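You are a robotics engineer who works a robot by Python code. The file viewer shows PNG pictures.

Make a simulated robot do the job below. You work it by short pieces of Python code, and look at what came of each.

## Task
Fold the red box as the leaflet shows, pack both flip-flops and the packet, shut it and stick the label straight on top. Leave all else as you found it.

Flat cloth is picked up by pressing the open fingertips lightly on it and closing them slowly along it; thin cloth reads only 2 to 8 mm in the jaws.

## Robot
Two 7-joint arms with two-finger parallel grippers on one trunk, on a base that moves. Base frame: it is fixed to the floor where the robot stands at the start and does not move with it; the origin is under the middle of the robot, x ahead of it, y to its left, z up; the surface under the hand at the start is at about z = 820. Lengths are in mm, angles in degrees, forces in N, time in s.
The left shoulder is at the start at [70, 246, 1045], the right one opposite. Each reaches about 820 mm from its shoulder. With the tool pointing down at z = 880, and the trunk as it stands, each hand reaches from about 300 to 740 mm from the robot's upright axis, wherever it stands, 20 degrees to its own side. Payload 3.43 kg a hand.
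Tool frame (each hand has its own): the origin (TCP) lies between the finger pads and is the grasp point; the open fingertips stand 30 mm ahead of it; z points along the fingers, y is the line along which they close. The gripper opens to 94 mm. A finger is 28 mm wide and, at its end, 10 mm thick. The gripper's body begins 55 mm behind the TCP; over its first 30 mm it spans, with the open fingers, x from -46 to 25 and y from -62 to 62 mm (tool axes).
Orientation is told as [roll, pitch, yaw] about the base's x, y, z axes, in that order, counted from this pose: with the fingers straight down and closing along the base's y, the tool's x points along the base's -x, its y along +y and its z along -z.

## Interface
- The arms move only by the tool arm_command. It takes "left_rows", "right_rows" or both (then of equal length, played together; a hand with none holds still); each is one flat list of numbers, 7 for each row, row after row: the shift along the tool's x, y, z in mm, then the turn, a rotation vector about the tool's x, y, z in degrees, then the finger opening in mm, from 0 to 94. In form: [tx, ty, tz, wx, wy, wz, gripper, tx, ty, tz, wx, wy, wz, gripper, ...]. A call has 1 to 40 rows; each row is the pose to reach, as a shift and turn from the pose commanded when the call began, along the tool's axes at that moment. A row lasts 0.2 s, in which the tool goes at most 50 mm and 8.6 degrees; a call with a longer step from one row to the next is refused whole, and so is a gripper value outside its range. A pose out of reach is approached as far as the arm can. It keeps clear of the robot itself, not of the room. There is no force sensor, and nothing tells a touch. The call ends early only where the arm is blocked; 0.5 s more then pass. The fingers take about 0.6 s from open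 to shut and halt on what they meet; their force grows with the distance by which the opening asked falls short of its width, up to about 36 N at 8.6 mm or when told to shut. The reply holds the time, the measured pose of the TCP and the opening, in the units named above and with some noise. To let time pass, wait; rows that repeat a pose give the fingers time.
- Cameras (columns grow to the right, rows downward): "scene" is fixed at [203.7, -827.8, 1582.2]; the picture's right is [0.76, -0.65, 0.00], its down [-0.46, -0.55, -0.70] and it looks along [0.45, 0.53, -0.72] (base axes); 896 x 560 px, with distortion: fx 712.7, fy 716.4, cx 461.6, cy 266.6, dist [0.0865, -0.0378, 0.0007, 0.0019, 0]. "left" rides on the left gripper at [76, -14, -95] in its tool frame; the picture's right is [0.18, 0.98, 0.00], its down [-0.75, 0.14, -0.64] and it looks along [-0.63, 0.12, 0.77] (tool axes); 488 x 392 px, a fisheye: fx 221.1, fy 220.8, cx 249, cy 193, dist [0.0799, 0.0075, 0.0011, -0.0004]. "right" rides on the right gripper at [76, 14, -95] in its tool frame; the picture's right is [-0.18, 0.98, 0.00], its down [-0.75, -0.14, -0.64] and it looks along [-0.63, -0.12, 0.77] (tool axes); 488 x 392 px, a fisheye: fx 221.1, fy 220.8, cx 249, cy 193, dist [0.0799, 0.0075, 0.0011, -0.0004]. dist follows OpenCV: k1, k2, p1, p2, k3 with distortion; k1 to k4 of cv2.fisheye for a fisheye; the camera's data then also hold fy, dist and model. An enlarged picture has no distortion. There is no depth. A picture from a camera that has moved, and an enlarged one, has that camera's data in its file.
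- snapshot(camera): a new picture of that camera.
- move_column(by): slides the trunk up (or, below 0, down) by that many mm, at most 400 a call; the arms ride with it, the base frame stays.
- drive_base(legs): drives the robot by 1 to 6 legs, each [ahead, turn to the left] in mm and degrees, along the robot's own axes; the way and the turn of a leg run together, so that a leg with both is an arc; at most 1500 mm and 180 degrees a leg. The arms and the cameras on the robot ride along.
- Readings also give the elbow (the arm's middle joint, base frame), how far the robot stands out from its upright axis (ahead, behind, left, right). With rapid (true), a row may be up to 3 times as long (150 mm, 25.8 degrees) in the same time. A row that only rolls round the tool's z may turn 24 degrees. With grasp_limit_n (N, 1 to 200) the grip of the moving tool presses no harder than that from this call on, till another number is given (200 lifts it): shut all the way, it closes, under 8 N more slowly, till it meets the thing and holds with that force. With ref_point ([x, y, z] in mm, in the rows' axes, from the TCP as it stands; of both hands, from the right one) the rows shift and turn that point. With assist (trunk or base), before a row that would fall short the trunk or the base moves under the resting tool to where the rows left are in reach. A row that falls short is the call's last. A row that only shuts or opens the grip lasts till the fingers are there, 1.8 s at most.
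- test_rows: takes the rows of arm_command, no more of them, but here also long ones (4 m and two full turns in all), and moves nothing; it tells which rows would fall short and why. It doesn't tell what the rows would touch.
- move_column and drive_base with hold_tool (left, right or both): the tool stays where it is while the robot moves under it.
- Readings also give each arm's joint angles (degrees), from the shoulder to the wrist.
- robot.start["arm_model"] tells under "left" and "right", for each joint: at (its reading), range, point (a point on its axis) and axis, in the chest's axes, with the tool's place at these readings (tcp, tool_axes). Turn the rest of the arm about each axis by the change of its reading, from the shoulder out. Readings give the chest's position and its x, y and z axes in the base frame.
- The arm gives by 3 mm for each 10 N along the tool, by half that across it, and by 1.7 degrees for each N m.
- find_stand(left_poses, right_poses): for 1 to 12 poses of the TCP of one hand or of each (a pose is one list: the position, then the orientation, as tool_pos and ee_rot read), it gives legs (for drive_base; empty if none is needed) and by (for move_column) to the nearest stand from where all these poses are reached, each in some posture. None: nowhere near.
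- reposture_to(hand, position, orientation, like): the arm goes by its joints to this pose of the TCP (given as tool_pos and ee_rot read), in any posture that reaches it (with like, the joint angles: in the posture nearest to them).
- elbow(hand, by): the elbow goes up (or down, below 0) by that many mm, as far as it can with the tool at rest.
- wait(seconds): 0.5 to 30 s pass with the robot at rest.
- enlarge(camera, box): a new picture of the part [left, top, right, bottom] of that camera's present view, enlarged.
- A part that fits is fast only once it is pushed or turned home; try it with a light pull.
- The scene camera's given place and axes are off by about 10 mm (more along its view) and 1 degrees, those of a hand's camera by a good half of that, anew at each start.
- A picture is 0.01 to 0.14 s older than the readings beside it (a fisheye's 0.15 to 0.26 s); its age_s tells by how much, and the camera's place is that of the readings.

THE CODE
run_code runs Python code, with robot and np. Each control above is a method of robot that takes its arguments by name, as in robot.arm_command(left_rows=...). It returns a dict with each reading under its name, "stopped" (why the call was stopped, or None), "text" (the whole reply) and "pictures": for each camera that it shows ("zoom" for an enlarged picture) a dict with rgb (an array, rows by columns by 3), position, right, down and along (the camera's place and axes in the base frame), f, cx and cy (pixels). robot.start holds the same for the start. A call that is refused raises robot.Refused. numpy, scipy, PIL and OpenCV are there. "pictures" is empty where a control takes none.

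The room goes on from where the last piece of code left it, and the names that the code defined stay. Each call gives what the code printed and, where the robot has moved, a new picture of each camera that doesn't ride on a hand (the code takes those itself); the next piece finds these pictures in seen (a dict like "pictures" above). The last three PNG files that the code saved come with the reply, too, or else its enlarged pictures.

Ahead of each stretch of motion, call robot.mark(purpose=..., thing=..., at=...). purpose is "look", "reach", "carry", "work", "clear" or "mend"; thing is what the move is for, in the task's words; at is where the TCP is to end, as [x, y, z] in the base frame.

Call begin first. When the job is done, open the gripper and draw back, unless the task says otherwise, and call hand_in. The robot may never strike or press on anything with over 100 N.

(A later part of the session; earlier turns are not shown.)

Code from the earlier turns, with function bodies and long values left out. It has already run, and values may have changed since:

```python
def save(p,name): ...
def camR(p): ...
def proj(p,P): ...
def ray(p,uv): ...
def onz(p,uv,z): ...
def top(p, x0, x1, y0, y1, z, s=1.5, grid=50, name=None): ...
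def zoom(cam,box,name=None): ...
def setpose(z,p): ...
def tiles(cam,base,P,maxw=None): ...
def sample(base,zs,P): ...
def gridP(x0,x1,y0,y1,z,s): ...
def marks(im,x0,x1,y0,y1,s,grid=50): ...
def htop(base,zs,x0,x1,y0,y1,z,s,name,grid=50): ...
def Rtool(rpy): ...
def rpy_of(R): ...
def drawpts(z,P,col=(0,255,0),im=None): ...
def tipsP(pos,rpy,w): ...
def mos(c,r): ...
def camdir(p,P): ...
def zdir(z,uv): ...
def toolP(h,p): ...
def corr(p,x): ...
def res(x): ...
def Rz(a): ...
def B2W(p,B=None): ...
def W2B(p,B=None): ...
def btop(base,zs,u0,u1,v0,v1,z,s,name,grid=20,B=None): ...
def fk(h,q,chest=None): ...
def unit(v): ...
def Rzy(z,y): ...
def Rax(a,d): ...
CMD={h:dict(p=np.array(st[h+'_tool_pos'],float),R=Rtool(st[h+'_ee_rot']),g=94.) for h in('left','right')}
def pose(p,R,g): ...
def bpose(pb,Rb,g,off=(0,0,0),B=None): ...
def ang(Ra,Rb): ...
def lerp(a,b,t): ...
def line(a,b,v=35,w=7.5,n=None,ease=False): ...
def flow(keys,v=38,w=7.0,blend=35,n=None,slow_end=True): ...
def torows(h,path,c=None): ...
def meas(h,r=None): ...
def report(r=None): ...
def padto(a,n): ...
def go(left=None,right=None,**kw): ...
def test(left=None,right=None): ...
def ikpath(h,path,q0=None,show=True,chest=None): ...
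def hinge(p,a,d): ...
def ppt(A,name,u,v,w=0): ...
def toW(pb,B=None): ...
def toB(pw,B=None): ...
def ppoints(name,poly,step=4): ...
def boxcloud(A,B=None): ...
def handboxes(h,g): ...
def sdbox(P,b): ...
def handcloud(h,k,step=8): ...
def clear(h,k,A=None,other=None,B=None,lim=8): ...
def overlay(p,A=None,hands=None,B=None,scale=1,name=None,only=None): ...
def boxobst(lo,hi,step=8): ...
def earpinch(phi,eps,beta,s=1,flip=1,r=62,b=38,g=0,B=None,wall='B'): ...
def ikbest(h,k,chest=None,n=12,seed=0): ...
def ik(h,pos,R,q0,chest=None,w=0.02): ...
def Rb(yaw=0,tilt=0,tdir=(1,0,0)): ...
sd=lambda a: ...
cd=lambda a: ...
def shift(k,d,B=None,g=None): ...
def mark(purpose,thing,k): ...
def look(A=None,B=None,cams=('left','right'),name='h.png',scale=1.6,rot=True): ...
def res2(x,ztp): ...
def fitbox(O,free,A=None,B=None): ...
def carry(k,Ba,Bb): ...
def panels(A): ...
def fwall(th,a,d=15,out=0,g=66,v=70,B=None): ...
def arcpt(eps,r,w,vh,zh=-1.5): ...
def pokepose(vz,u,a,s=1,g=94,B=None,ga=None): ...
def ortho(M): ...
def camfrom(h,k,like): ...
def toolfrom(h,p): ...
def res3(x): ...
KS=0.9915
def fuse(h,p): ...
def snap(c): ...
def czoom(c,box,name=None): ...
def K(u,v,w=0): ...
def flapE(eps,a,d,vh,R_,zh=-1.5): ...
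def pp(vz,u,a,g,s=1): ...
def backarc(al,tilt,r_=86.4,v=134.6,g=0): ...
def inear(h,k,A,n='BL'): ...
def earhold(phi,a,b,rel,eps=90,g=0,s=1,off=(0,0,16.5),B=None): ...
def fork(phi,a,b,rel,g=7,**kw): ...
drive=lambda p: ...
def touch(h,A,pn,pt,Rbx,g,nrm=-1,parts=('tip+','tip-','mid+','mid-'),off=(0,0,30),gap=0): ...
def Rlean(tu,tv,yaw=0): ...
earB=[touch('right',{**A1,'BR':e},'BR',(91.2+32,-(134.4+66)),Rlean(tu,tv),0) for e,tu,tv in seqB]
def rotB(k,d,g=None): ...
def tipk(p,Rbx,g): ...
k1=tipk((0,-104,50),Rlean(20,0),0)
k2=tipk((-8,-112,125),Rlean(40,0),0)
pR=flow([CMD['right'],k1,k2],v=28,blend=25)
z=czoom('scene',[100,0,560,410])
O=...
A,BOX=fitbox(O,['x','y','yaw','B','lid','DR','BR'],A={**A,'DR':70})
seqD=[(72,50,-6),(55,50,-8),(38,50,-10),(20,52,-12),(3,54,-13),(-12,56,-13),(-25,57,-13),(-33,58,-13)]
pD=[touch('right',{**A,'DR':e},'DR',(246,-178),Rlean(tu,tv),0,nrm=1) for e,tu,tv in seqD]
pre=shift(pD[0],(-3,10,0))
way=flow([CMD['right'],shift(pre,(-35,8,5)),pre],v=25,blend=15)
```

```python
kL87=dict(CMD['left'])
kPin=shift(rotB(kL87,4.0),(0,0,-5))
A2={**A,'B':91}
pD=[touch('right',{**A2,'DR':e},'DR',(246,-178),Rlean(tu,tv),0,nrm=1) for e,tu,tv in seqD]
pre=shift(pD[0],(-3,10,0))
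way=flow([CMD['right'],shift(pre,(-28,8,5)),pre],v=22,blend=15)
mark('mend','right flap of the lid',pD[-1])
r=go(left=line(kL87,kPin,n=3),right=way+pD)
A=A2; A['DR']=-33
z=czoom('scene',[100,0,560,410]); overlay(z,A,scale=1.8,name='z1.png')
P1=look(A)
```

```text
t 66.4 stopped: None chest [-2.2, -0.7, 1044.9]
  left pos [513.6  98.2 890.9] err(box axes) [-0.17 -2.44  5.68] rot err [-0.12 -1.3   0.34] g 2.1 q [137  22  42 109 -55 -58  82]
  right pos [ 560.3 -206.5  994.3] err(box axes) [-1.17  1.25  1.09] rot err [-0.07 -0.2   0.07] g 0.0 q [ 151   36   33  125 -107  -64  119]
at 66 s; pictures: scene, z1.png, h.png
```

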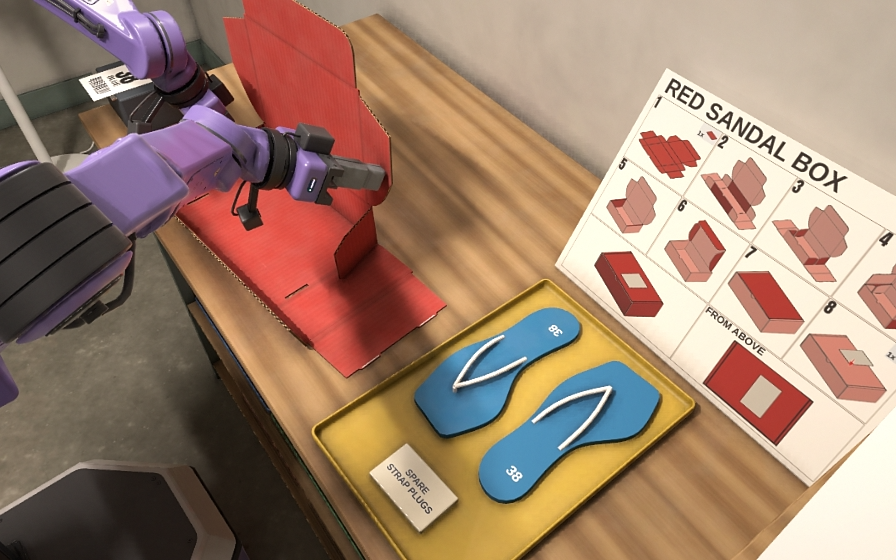

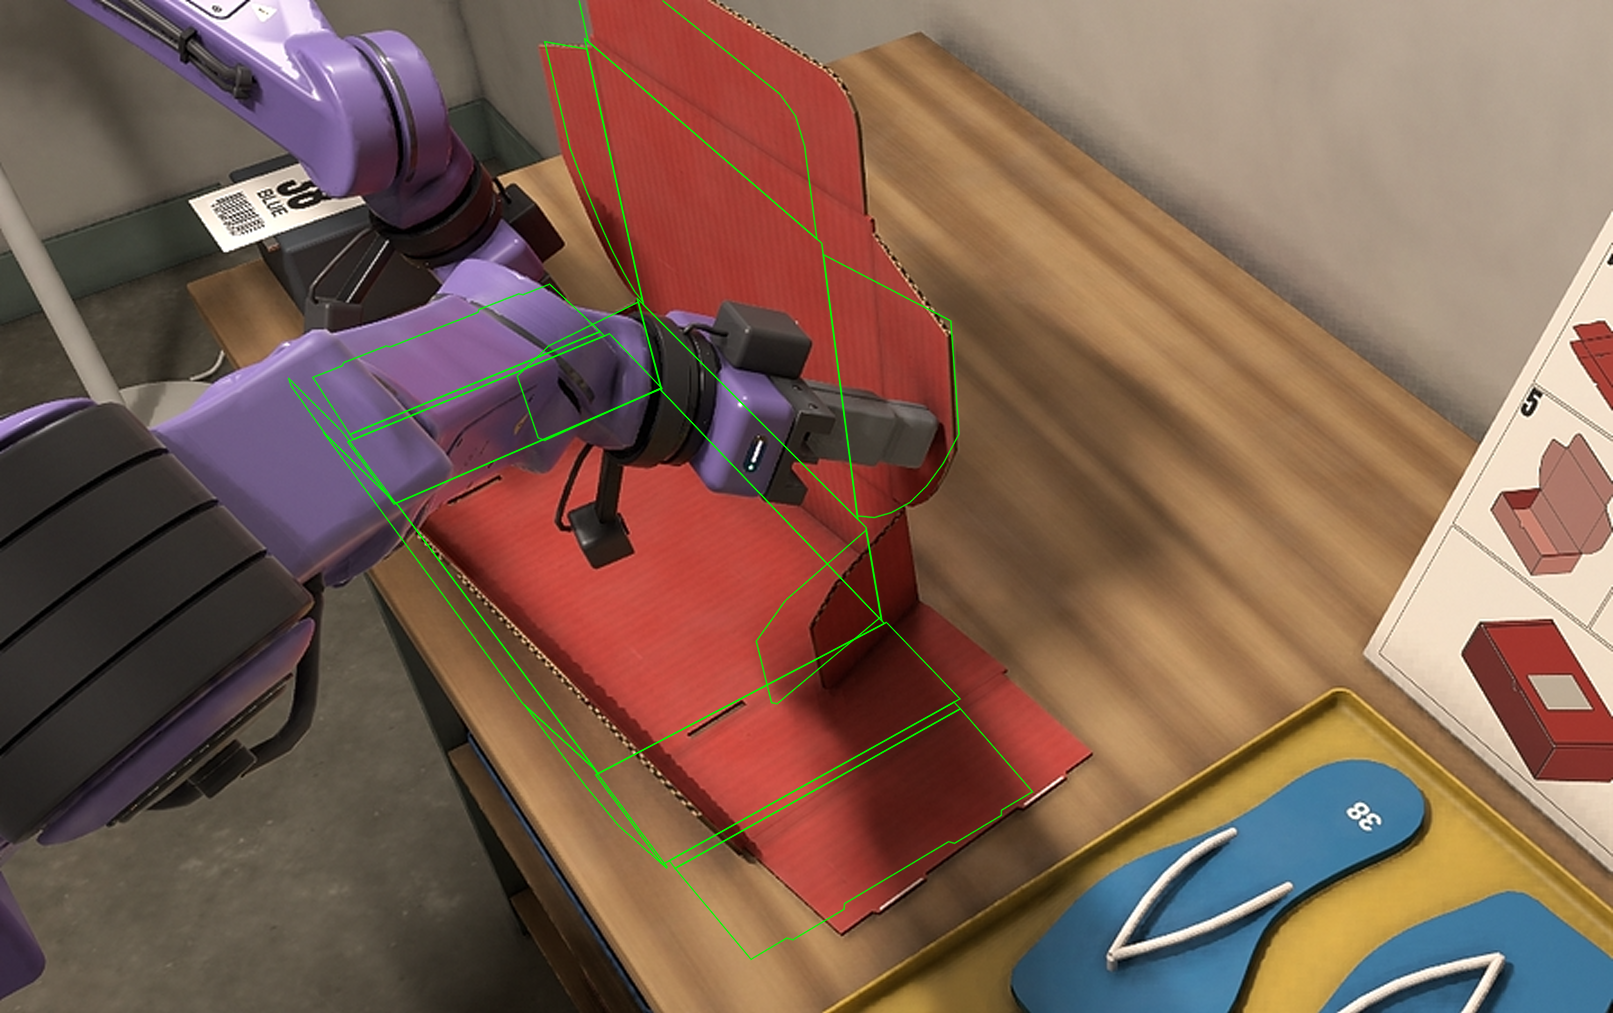

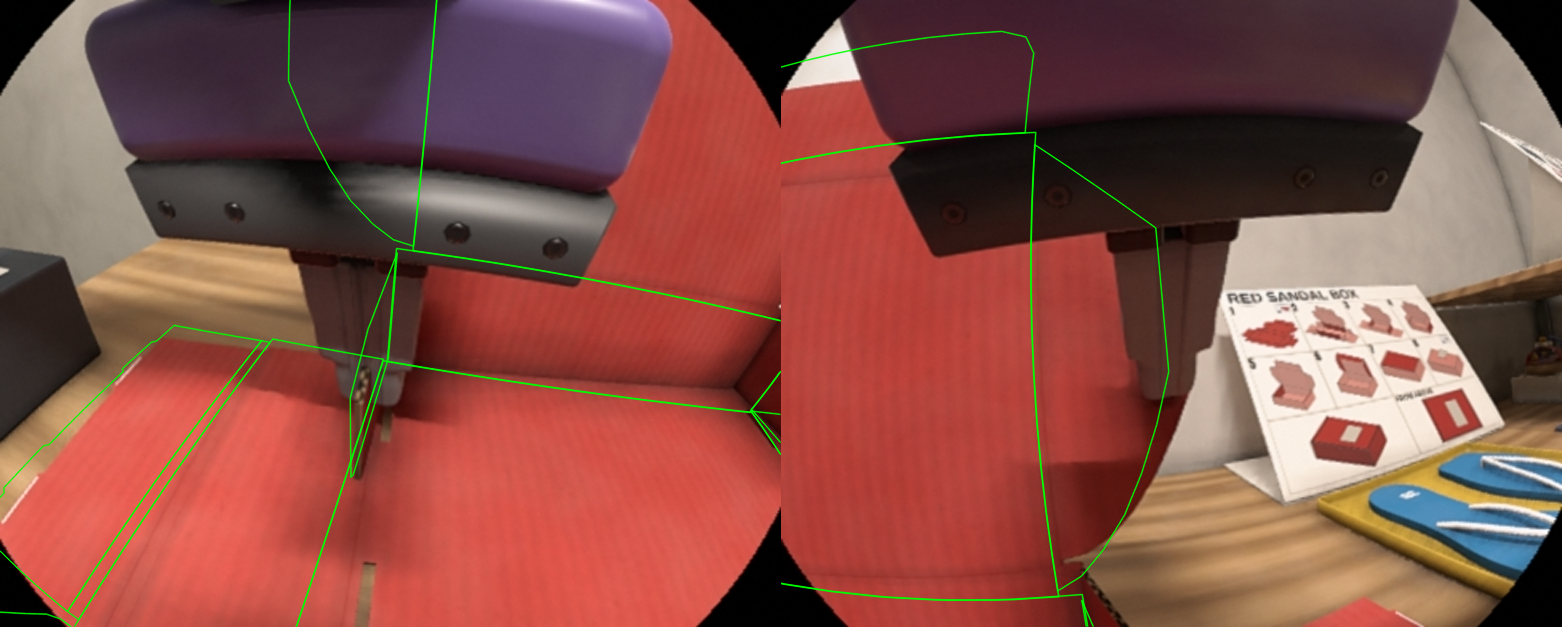

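```python
O=[(z,1.8,(841,932),'IR',K(-86.5,-294.5)),(z,1.8,(1091,753),'IR',K(86.5,-294.5)),(z,1.8,(948,329),'DR',K(318,-193.5)),(z,1.8,(540,46),'DL',K(318,193.5)),(z,1.8,(872,219),'lid',K(347.5,-127.5)),
(z,1.8,(813,625),'BR',K(149.5,-223.5)),(z,1.8,(901,510),'B',K(167.5,-136)),(z,1.8,(1004,669),'SR',K(93.5,-215)),(z,1.8,(476,490),'floor',K(-49,132.5)),(z,1.8,(716,719),'floor',K(-49,-132.5))]
A,BOX=fitbox(O,['x','y','yaw','B','lid','DR','BR'],A={**A,'DR':0})
print(inear('left',meas('left'),A))
overlay(z,A,scale=1.8,name='z1.png')
```

```text
{'x': np.float64(496.4), 'y': np.float64(-40.6), 'yaw': np.float64(3.4), 'B': np.float64(91.6), 'lid': np.float64(-4.3), 'DR': np.float64(5.1), 'BR': np.float64(74.0)} res [1.24 0.67 1.47 2.21 0.58 1.47 2.27 1.26 1.1  0.3 ]
{'P': array([59.26, 53.89, -2.75]), 'tipnear': array([68.85, 36.98, -3.43]), 'tipfar': array([42.08, 44.9 , -1.31]), 'railnear': array([74.25, 62.49, -4.01]), 'railfar': array([51.3 , 69.27, -2.19])}
at 66 s; pictures: z1.png
```

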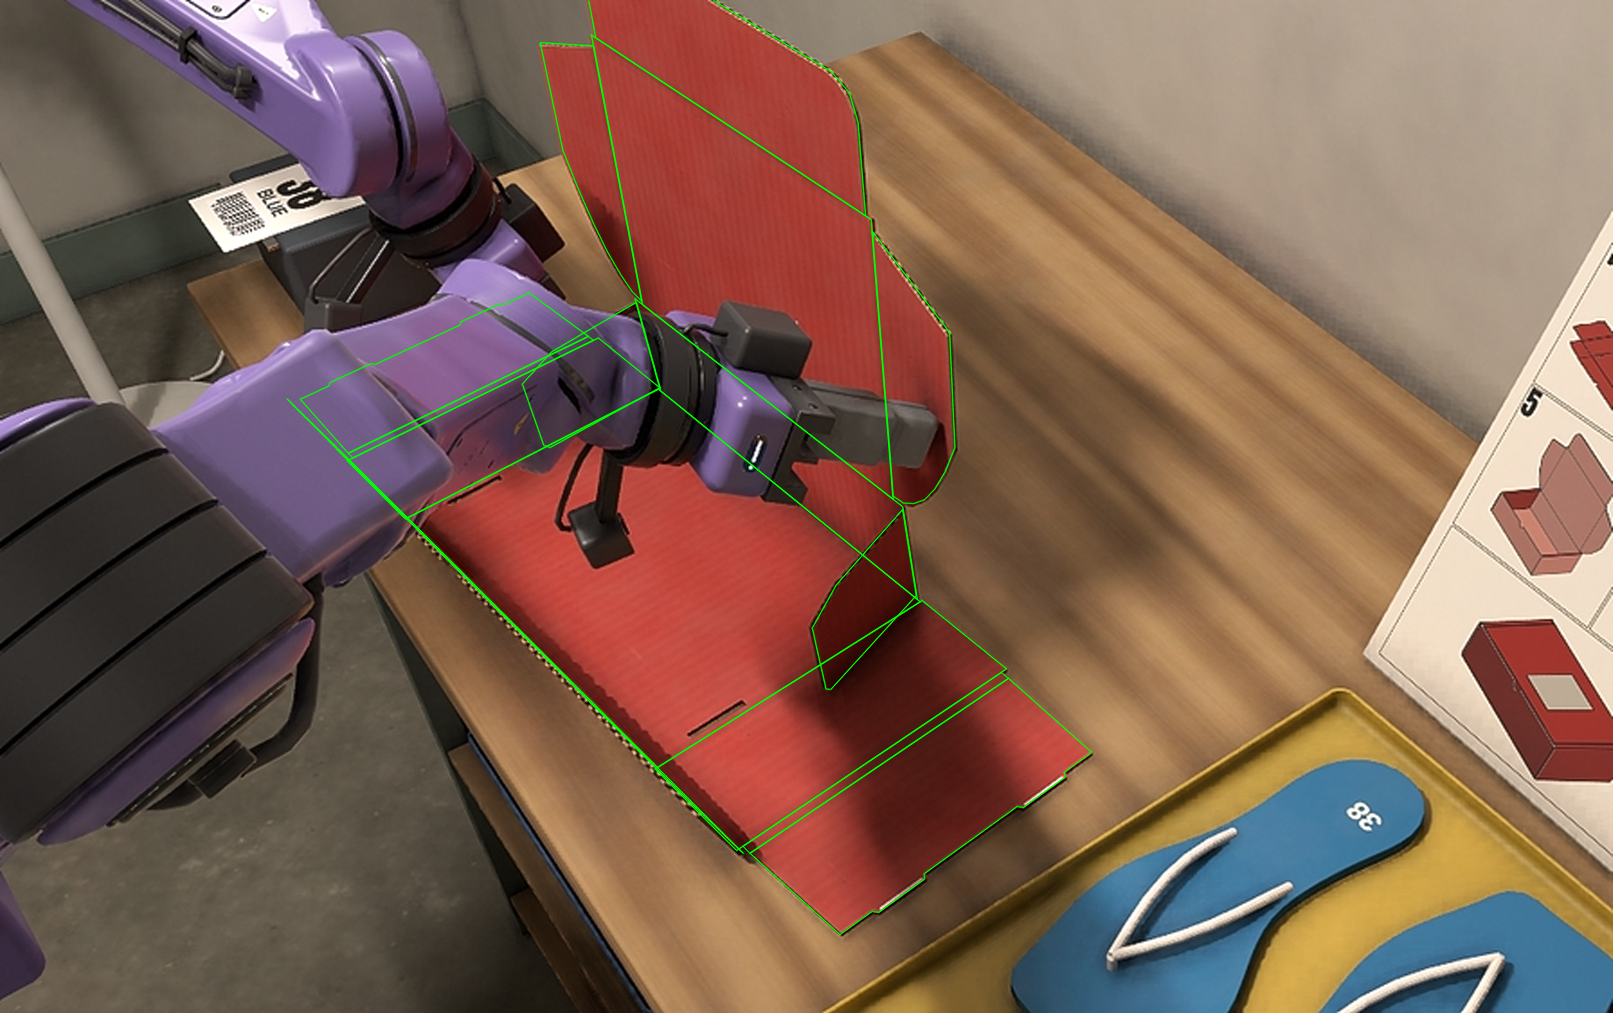

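```python
kPin2=shift(CMD['left'],(0,0,-6))
pD=[touch('right',{**A,'DR':e},'DR',(246,-174),Rlean(58,-16),0,nrm=1) for e in(0,-10,-20,-28)]
print([toB(k['p']) for k in [CMD['right']]+pD])
mark('mend','right flap of the lid',pD[-1])
r=go(left=line(CMD['left'],kPin2,n=2),right=[CMD['right']]+pD)
A['DR']=-25
z=czoom('scene',[100,0,560,410]); overlay(z,A,scale=1.8,name='z1.png')
```

```text
[array([  55.1 , -170.72,  170.21]), array([  59.84, -169.49,  170.76]), array([  67.32, -170.31,  170.4 ]), array([  73.89, -170.32,  170.09]), array([  80.26, -169.15,  169.79])]
t 67.9 stopped: None chest [-2.3, -0.7, 1044.5]
  left pos [513.6  97.9 890.9] err(box axes) [-0.43 -2.71 11.68] rot err [-0.25 -1.28  0.44] g 2.1 q [136  22  42 108 -55 -58  82]
  right pos [ 584.1 -204.1  992.8] err(box axes) [-2.3   0.8   0.01] rot err [ 0.02 -0.3  -0.14] g 0.0 q [ 148   36   34  120 -110  -58  113]
at 68 s; pictures: scene, z1.png
```

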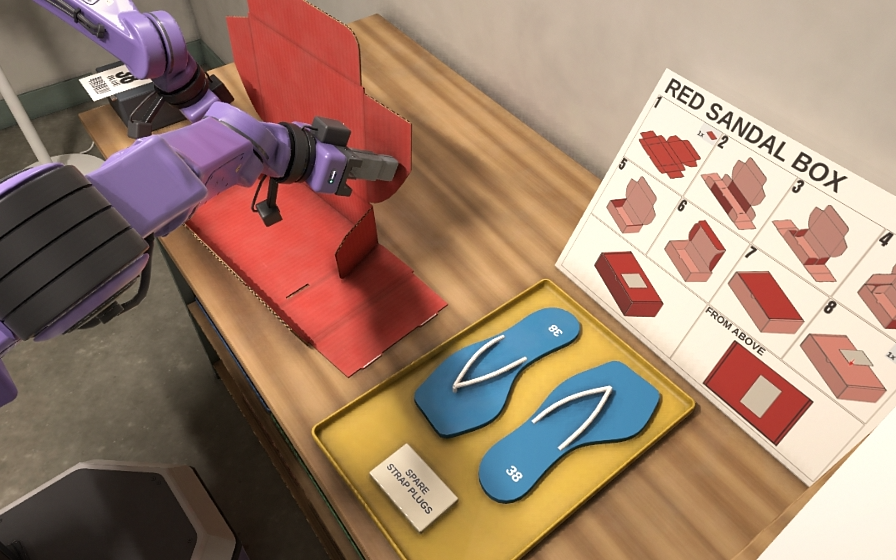

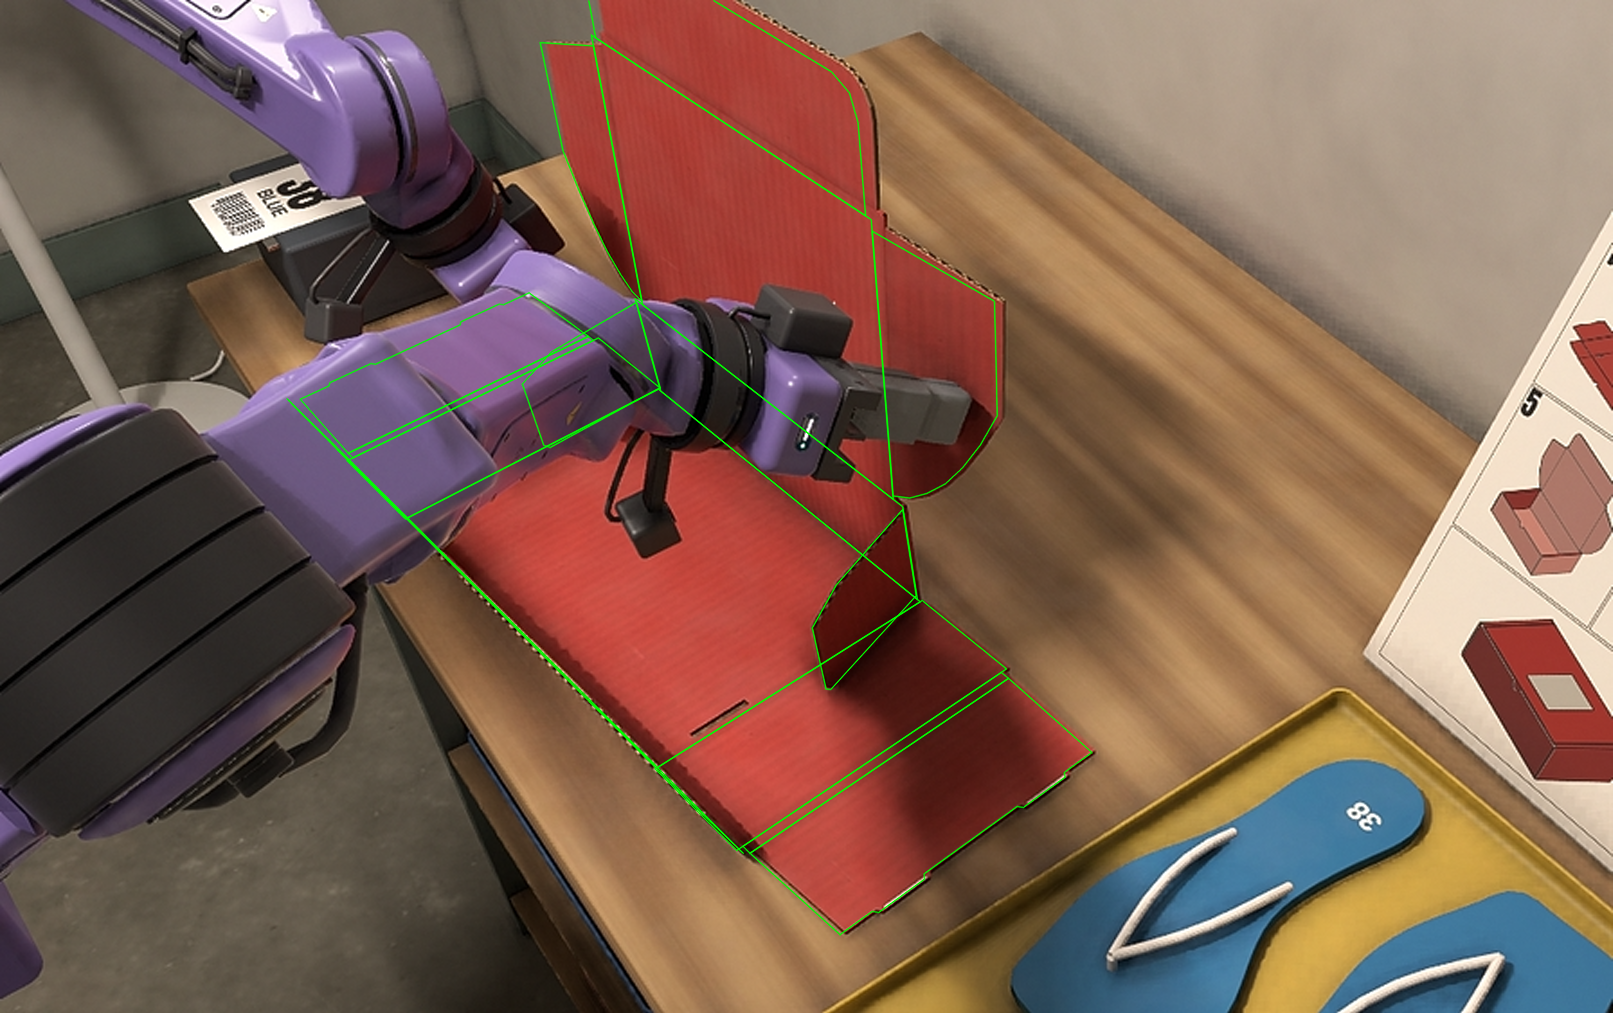

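```python
pD=[touch('right',{**A,'DR':e},'DR',(246,-174),Rlean(tu,-14),0,nrm=1) for e,tu in((-12,56),(10,53),(32,50),(46,47))]
mark('clear','right flap of the lid',pD[-1])
r=go(right=pD)
A['DR']=20
z=czoom('scene',[100,0,560,410]); overlay(z,A,scale=1.8,name='z1.png')
```

```text
t 69.8 stopped: None chest [-4.1, 0.4, 1045.2]
  left pos [513.6  97.9 890.8] err(box axes) [-0.43 -2.71 11.58] rot err [-0.24 -1.18  0.44] g 2.1 q [136  22  42 108 -55 -58  82]
  right pos [ 534.6 -184.6 1000. ] err(box axes) [ 0.98 -0.24  0.15] rot err [ 0.17 -0.1   0.11] g 0.0 q [155  34  36 124 -87 -62 102]
at 70 s; pictures: scene, z1.png
```

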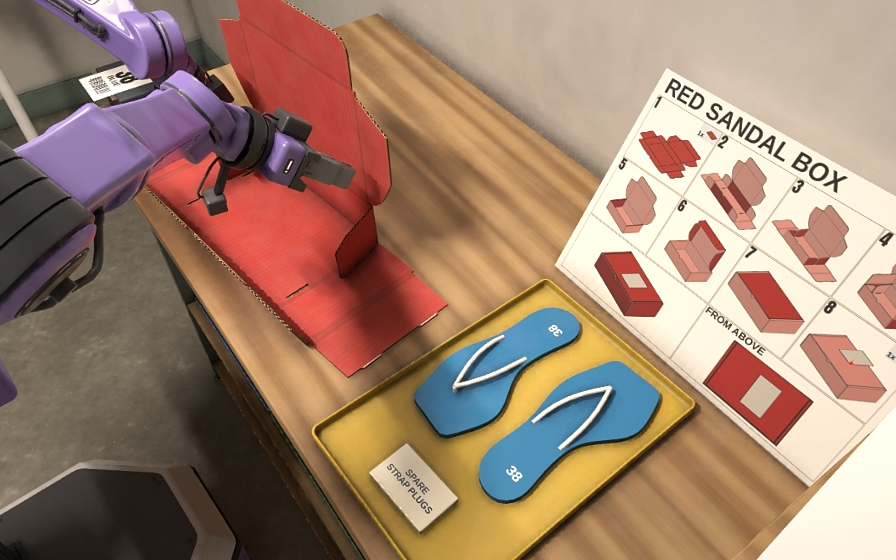

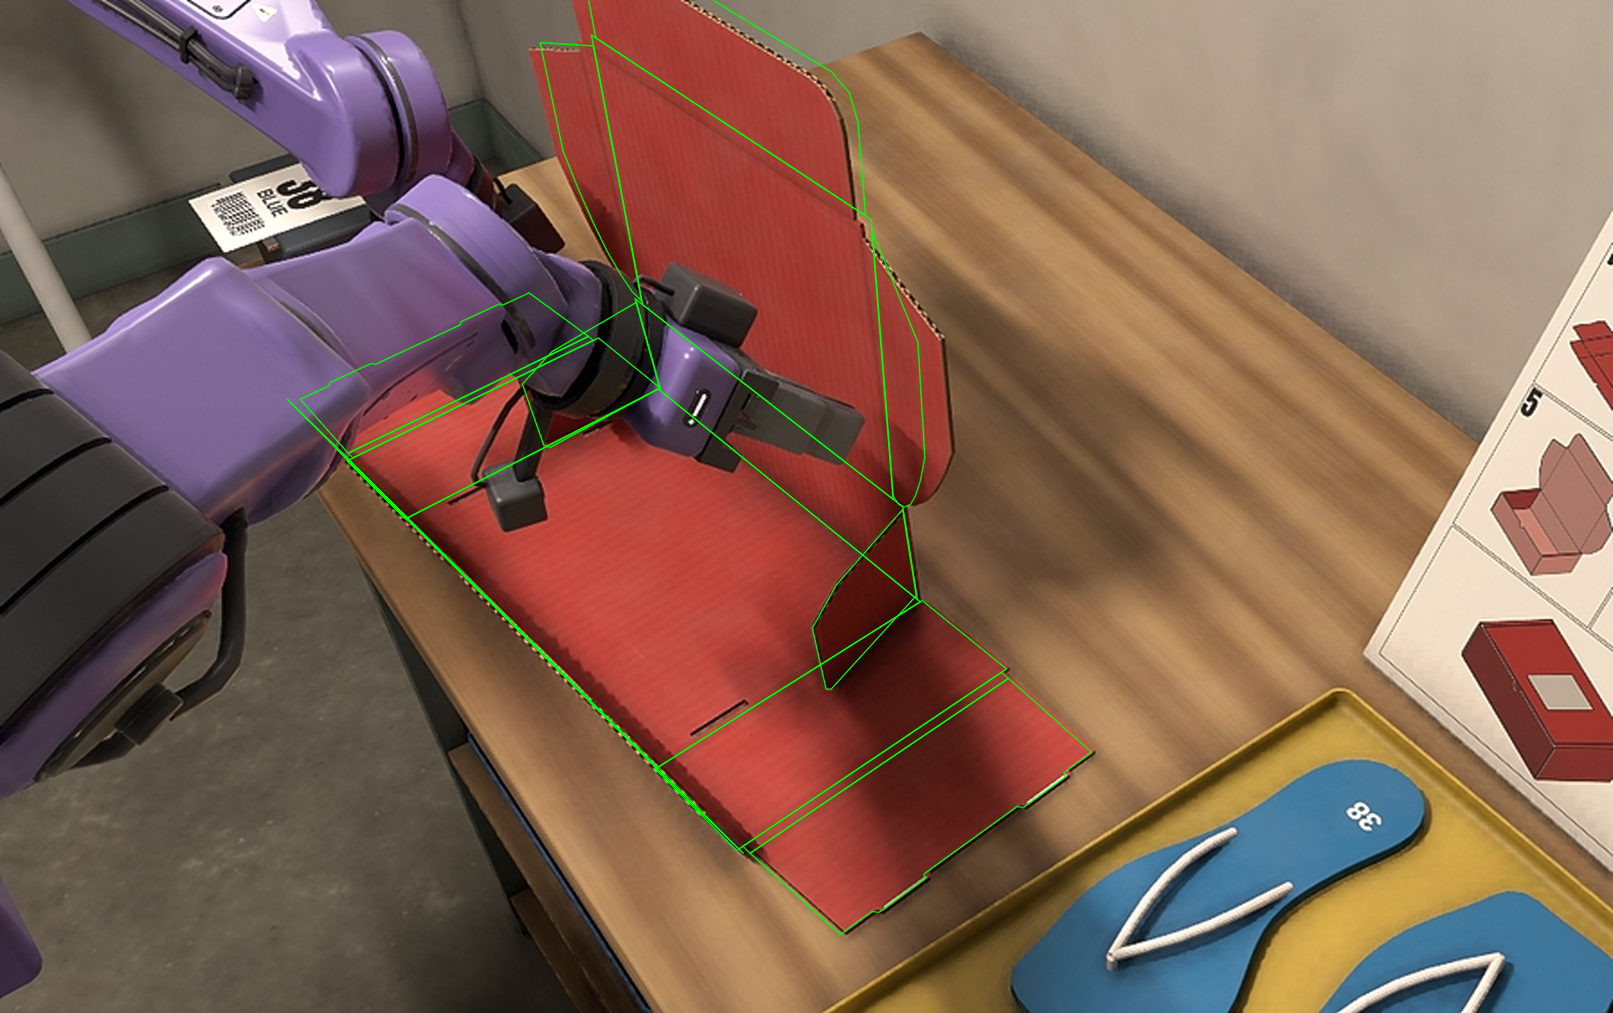

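```python
O=[(z,1.8,(843,932),'IR',K(-86.5,-294.5)),(z,1.8,(1093,752),'IR',K(86.5,-294.5)),(z,1.8,(941,336),'DR',K(318,-193.5)),(z,1.8,(529,50),'DL',K(318,193.5)),(z,1.8,(860,224),'lid',K(347.5,-127.5)),
(z,1.8,(814,625),'BR',K(149.5,-223.5)),(z,1.8,(902,510),'B',K(167.5,-136)),(z,1.8,(1006,668),'SR',K(93.5,-215)),(z,1.8,(719,718),'floor',K(-49,-132.5))]
A,BOX=fitbox(O,['x','y','yaw','B','lid','DR','BR'],A={**A,'DR':0})
seqF=[(0,71,24,8),(16,72,24,9),(34,73,21,10),(52,73,16,10),(70,73,10,10),(88,71,4,9),(106,69,0,7),(122,66,-3,4),(136,64,-5,2),(148,62,-6,0)]
earF=[touch('right',{**A,'F':f,'FR':e},'FR',(-(91.2+22),-(134.4+66)),Rlean(tu,tv),0) for e,f,tu,tv in seqF]
for k,(e,f,_,_) in zip(earF,seqF): print(e,toB(k['p']+k['R']@[0,0,30]),clear('right',k,{**A,'F':f,'FR':e},other=CMD['left'],lim=25)[:7])
pre=shift(earF[0],(-8,0,0))
way=flow([CMD['right'],tipk((-40,-185,135),Rlean(32,0),0),tipk((-150,-205,92),Rlean(22,8),0),shift(pre,(-14,0,25)),pre],v=36,blend=30)
for k in way: 
    c=clear('right',k,A,other=CMD['left'],lim=15)
    if c: print(c[:3])
test(right=way+earF)
```

```text
{'x': np.float64(496.1), 'y': np.float64(-41.3), 'yaw': np.float64(3.7), 'B': np.float64(91.6), 'lid': np.float64(-1.8), 'DR': np.float64(4.6), 'BR': np.float64(74.2)} res [0.97 0.67 0.37 2.02 0.48 1.4  2.35 0.81 1.32]
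0 [-114.21 -200.4    15.33] [(0.1, 'tip+', 'FR'), (0.1, 'tip-', 'FR'), (0.2, 'mid+', 'FR'), (0.2, 'mid-', 'FR'), (11.3, 'tip-', 'table'), (12.4, 'tip+', 'table'), (21.4, 'tip-', 'SR')]
16 [ -97.46 -202.9    21.09] [(0.1, 'mid+', 'FR'), (0.1, 'tip+', 'FR'), (2.5, 'tip-', 'FR'), (4.1, 'mid-', 'FR'), (16.9, 'tip-', 'table'), (18.2, 'tip+', 'table'), (19.6, 'tip-', 'SR')]
34 [ -77.71 -199.96   27.11] [(0.1, 'mid+', 'FR'), (0.3, 'tip+', 'FR'), (5.3, 'tip-', 'FR'), (7.3, 'mid-', 'FR'), (20.6, 'tip-', 'SR'), (20.9, 'tip-', 'PR'), (22.2, 'tip+', 'SR')]
52 [ -60.43 -191.82   32.4 ] [(0.1, 'mid+', 'FR'), (2.2, 'tip+', 'FR'), (10.1, 'tip-', 'FR'), (12.0, 'mid-', 'FR')]
70 [ -44.61 -175.09   37.24] [(0.1, 'mid+', 'FR'), (2.8, 'tip+', 'FR'), (11.8, 'tip-', 'FR'), (14.2, 'mid-', 'FR')]
88 [ -36.46 -151.7    42.1 ] [(0.1, 'mid+', 'FR'), (1.9, 'tip+', 'FR'), (11.9, 'tip-', 'FR'), (15.4, 'mid-', 'FR')]
106 [ -35.76 -131.32   44.84] [(0.1, 'mid+', 'FR'), (0.6, 'tip+', 'FR'), (9.6, 'tip-', 'FR'), (14.3, 'mid-', 'FR')]
122 [ -40.92 -113.48   46.46] [(0.1, 'tip+', 'FR'), (0.9, 'mid+', 'FR'), (7.3, 'tip-', 'FR'), (13.8, 'mid-', 'FR')]
136 [-48.82 -98.44  45.14] [(0.1, 'tip+', 'FR'), (3.4, 'mid+', 'FR'), (5.5, 'tip-', 'FR'), (14.0, 'mid-', 'FR')]
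148 [-58.28 -87.08  42.41] [(0.1, 'tip+', 'FR'), (4.1, 'tip-', 'FR'), (6.1, 'mid+', 'FR'), (14.3, 'mid-', 'FR')]
[(12.3, 'tip+', 'FR'), (12.4, 'tip-', 'FR')]
[(11.2, 'tip-', 'FR'), (11.3, 'tip+', 'FR'), (11.9, 'mid+', 'FR')]
[(7.7, 'tip-', 'FR'), (8.0, 'tip+', 'FR'), (8.1, 'mid-', 'FR')]
right hand would fall short: row 6, 7, 8, 9, 10, 11 (row 6: joint 4 at its end (1 is at the shoulder); short by 9.0 mm and 1.0 degrees; another posture of the arm reaches the last pose; with assist the robot looks for a place from which the rows are in reach)
at 70 s; pictures: scene
```

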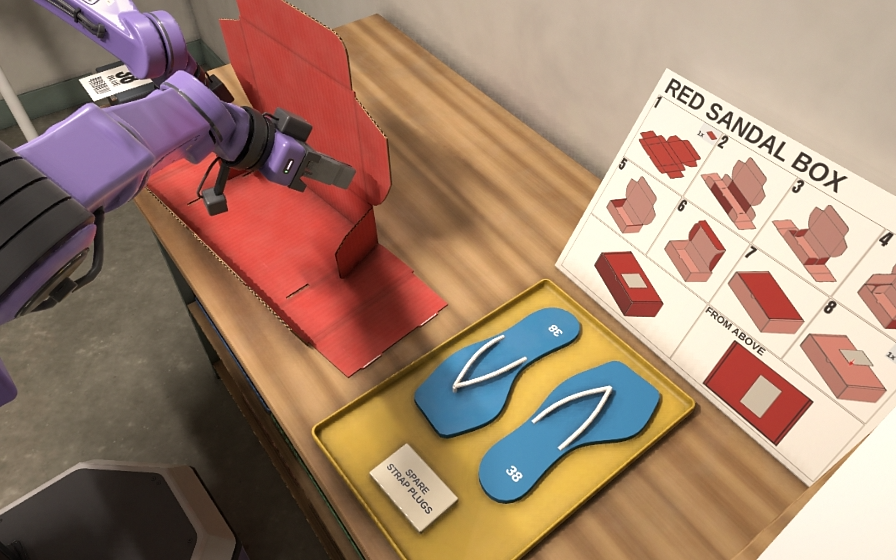

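```python
seqF=[(0,71,9,6),(16,73,11,7),(34,74,12,8),(52,74,11,9),(70,73,8,9),(88,71,4,9),(106,69,0,7),(122,66,-3,4),(136,64,-5,2),(148,62,-6,0)]
earF=[touch('right',{**A,'F':f,'FR':e},'FR',(-(91.2+24),-(134.4+66)),Rlean(tu,tv),0) for e,f,tu,tv in seqF]
pre=shift(earF[0],(-6,0,0))
way=flow([CMD['right'],tipk((-30,-190,125),Rlean(22,0),0),tipk((-146,-205,92),Rlean(7,5),0),shift(pre,(-10,0,25)),pre],v=36,blend=30)
for k in way: 
    c=clear('right',k,A,other=CMD['left'],lim=12)
    if c: print(c[:3])
for k,(e,f,_,_) in zip(earF,seqF): print(e,[c for c in clear('right',k,{**A,'F':f,'FR':e},other=CMD['left'],lim=20) if c[2]!='FR' or c[1][:3] not in('tip','mid')])
test(right=way+earF)
```

```text
[(10.7, 'mid+', 'FR'), (11.2, 'mid-', 'FR')]
[(6.8, 'mid+', 'FR'), (7.4, 'mid-', 'FR')]
0 [(13.5, 'tip-', 'table'), (14.5, 'tip+', 'table')]
16 []
34 []
52 []
70 []
88 []
106 []
122 []
136 []
148 []
every row is in reach
at 70 s; pictures: scene
```

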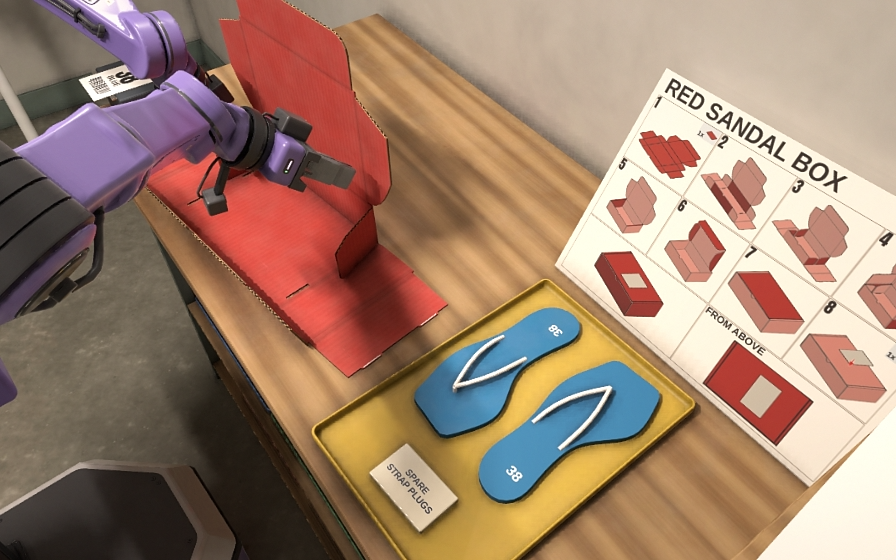

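```python
mark('work','right front ear of the red box',earF[-1])
r=go(right=way+earF)
z=czoom('scene',[100,0,560,410]); overlay(z,{**A,'F':62,'FR':148},scale=1.8,name='z1.png')
P1=look({**A,'F':62,'FR':148})
```

```text
t 74.7 stopped: None chest [-4.0, 0.4, 1044.9]
  left pos [513.7  97.9 890.8] err(box axes) [-0.34 -2.71 11.58] rot err [-0.24 -1.08  0.44] g 2.1 q [136  22  42 108 -55 -58  82]
  right pos [ 446.7 -132.1  896.6] err(box axes) [ 0.2   0.12 -0.8 ] rot err [ 0.2  -0.2  -0.29] g 0.0 q [132  32  48 108 -30 -83  75]
at 75 s; pictures: scene, z1.png, h.png
```

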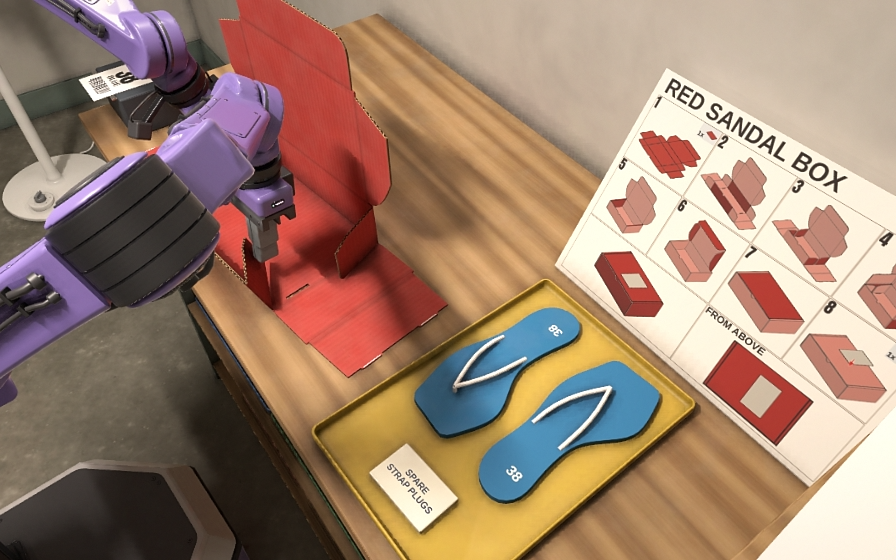

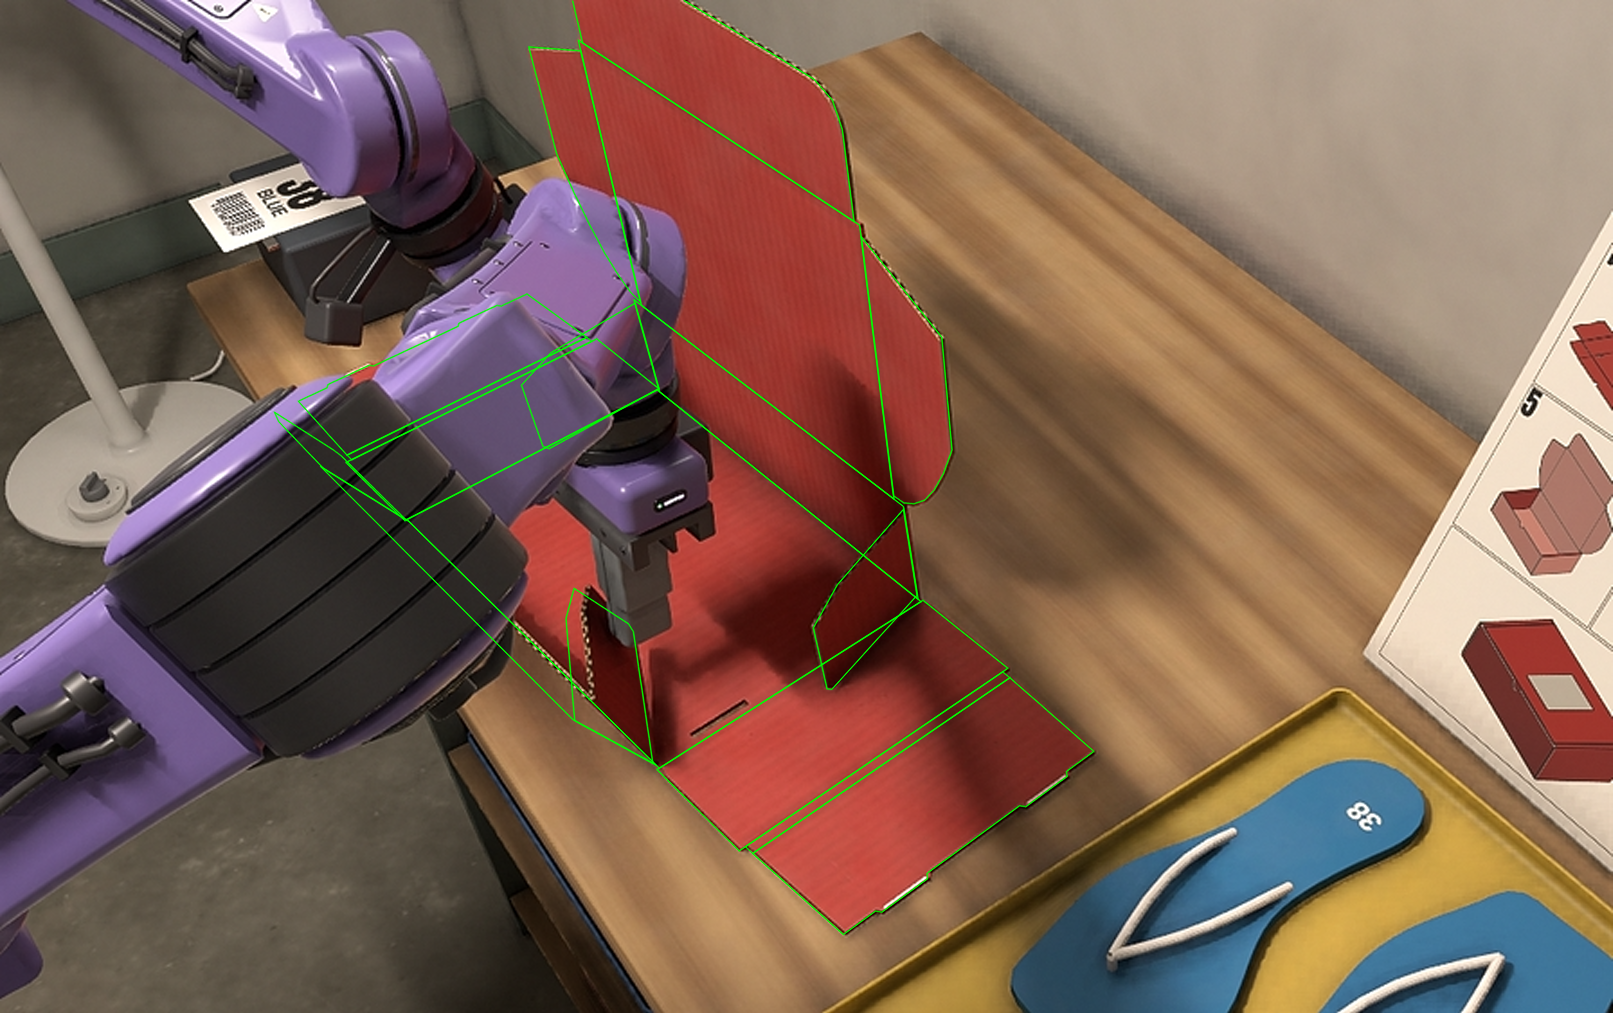

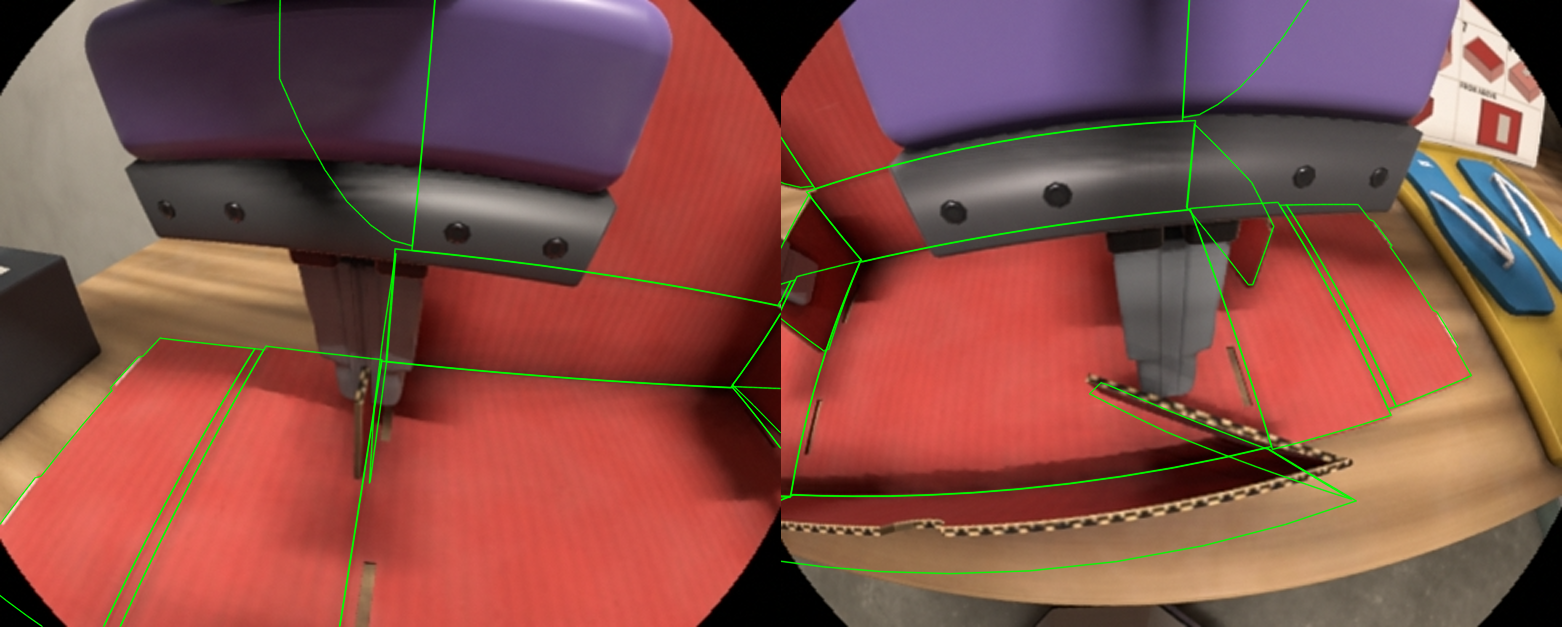

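```python
A['F']=72; A['FR']=77
VI=294.5*KS
def ppR(vz,a,g=94,u=0): return pp(vz,u,a,g,s=-1)
k1=ppR((VI+6,-3.6),4)
way=flow([CMD['right'],tipk((-32,-95,104),Rlean(0,2),0),tipk((-5,-190,108),Rlean(0,4),55),shift(k1,(0,0,55)),shift(k1,(0,0,6))],v=36,blend=30)
way+=[shift(k1,(0,0,1.2)),ppR((VI+5,-3.7),4),ppR((VI+1.5,-3.7),4),ppR((VI-1.8,-3.8),4)]
for k in way[2:]: 
    c=clear('right',k,A,other=CMD['left'],lim=10)
    if c: print(c[:3])
mark('reach','right side wall of the red box',way[-1])
r=go(right=way)
m=meas('right'); print('pad edge',toB(m['p']+m['R']@[0,-m['g']/2,30]),VI)
z=czoom('scene',[100,0,560,410]); overlay(z,A,scale=1.8,name='z1.png')
zr=czoom('right',[130,130,210,210],'z2.png')
P1=look(A)
```

```text
[(4.4, 'tip-', 'table'), (6.5, 'tip-', 'IR'), (8.9, 'tip+', 'SR')]
[(-0.4, 'tip-', 'table'), (4.1, 'tip+', 'SR'), (5.7, 'tip-', 'IR')]
[(-1.7, 'tip-', 'table'), (2.9, 'tip+', 'SR'), (4.7, 'tip-', 'IR')]
[(-1.7, 'tip-', 'table'), (1.3, 'tip-', 'IR'), (2.8, 'tip+', 'SR')]
[(-2.0, 'tip-', 'IR'), (-1.8, 'tip-', 'table'), (2.7, 'tip+', 'SR')]
t 77.6 stopped: None chest [-4.3, 0.1, 1044.8]
  left pos [513.7  97.9 890.8] err(box axes) [-0.34 -2.71 11.58] rot err [-0.23 -0.98  0.34] g 2.1 q [136  22  42 108 -54 -58  82]
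  right pos [ 512.5 -289.   853.3] err(box axes) [ 0.47 -1.86  0.96] rot err [-0.4  -0.3   0.13] g 94.2 q [126  52  43 100 -44 -81  54]
pad edge [   0.74 -293.39   -2.6 ] 291.99675
at 78 s; pictures: scene, z1.png, z2.png, h.png
```

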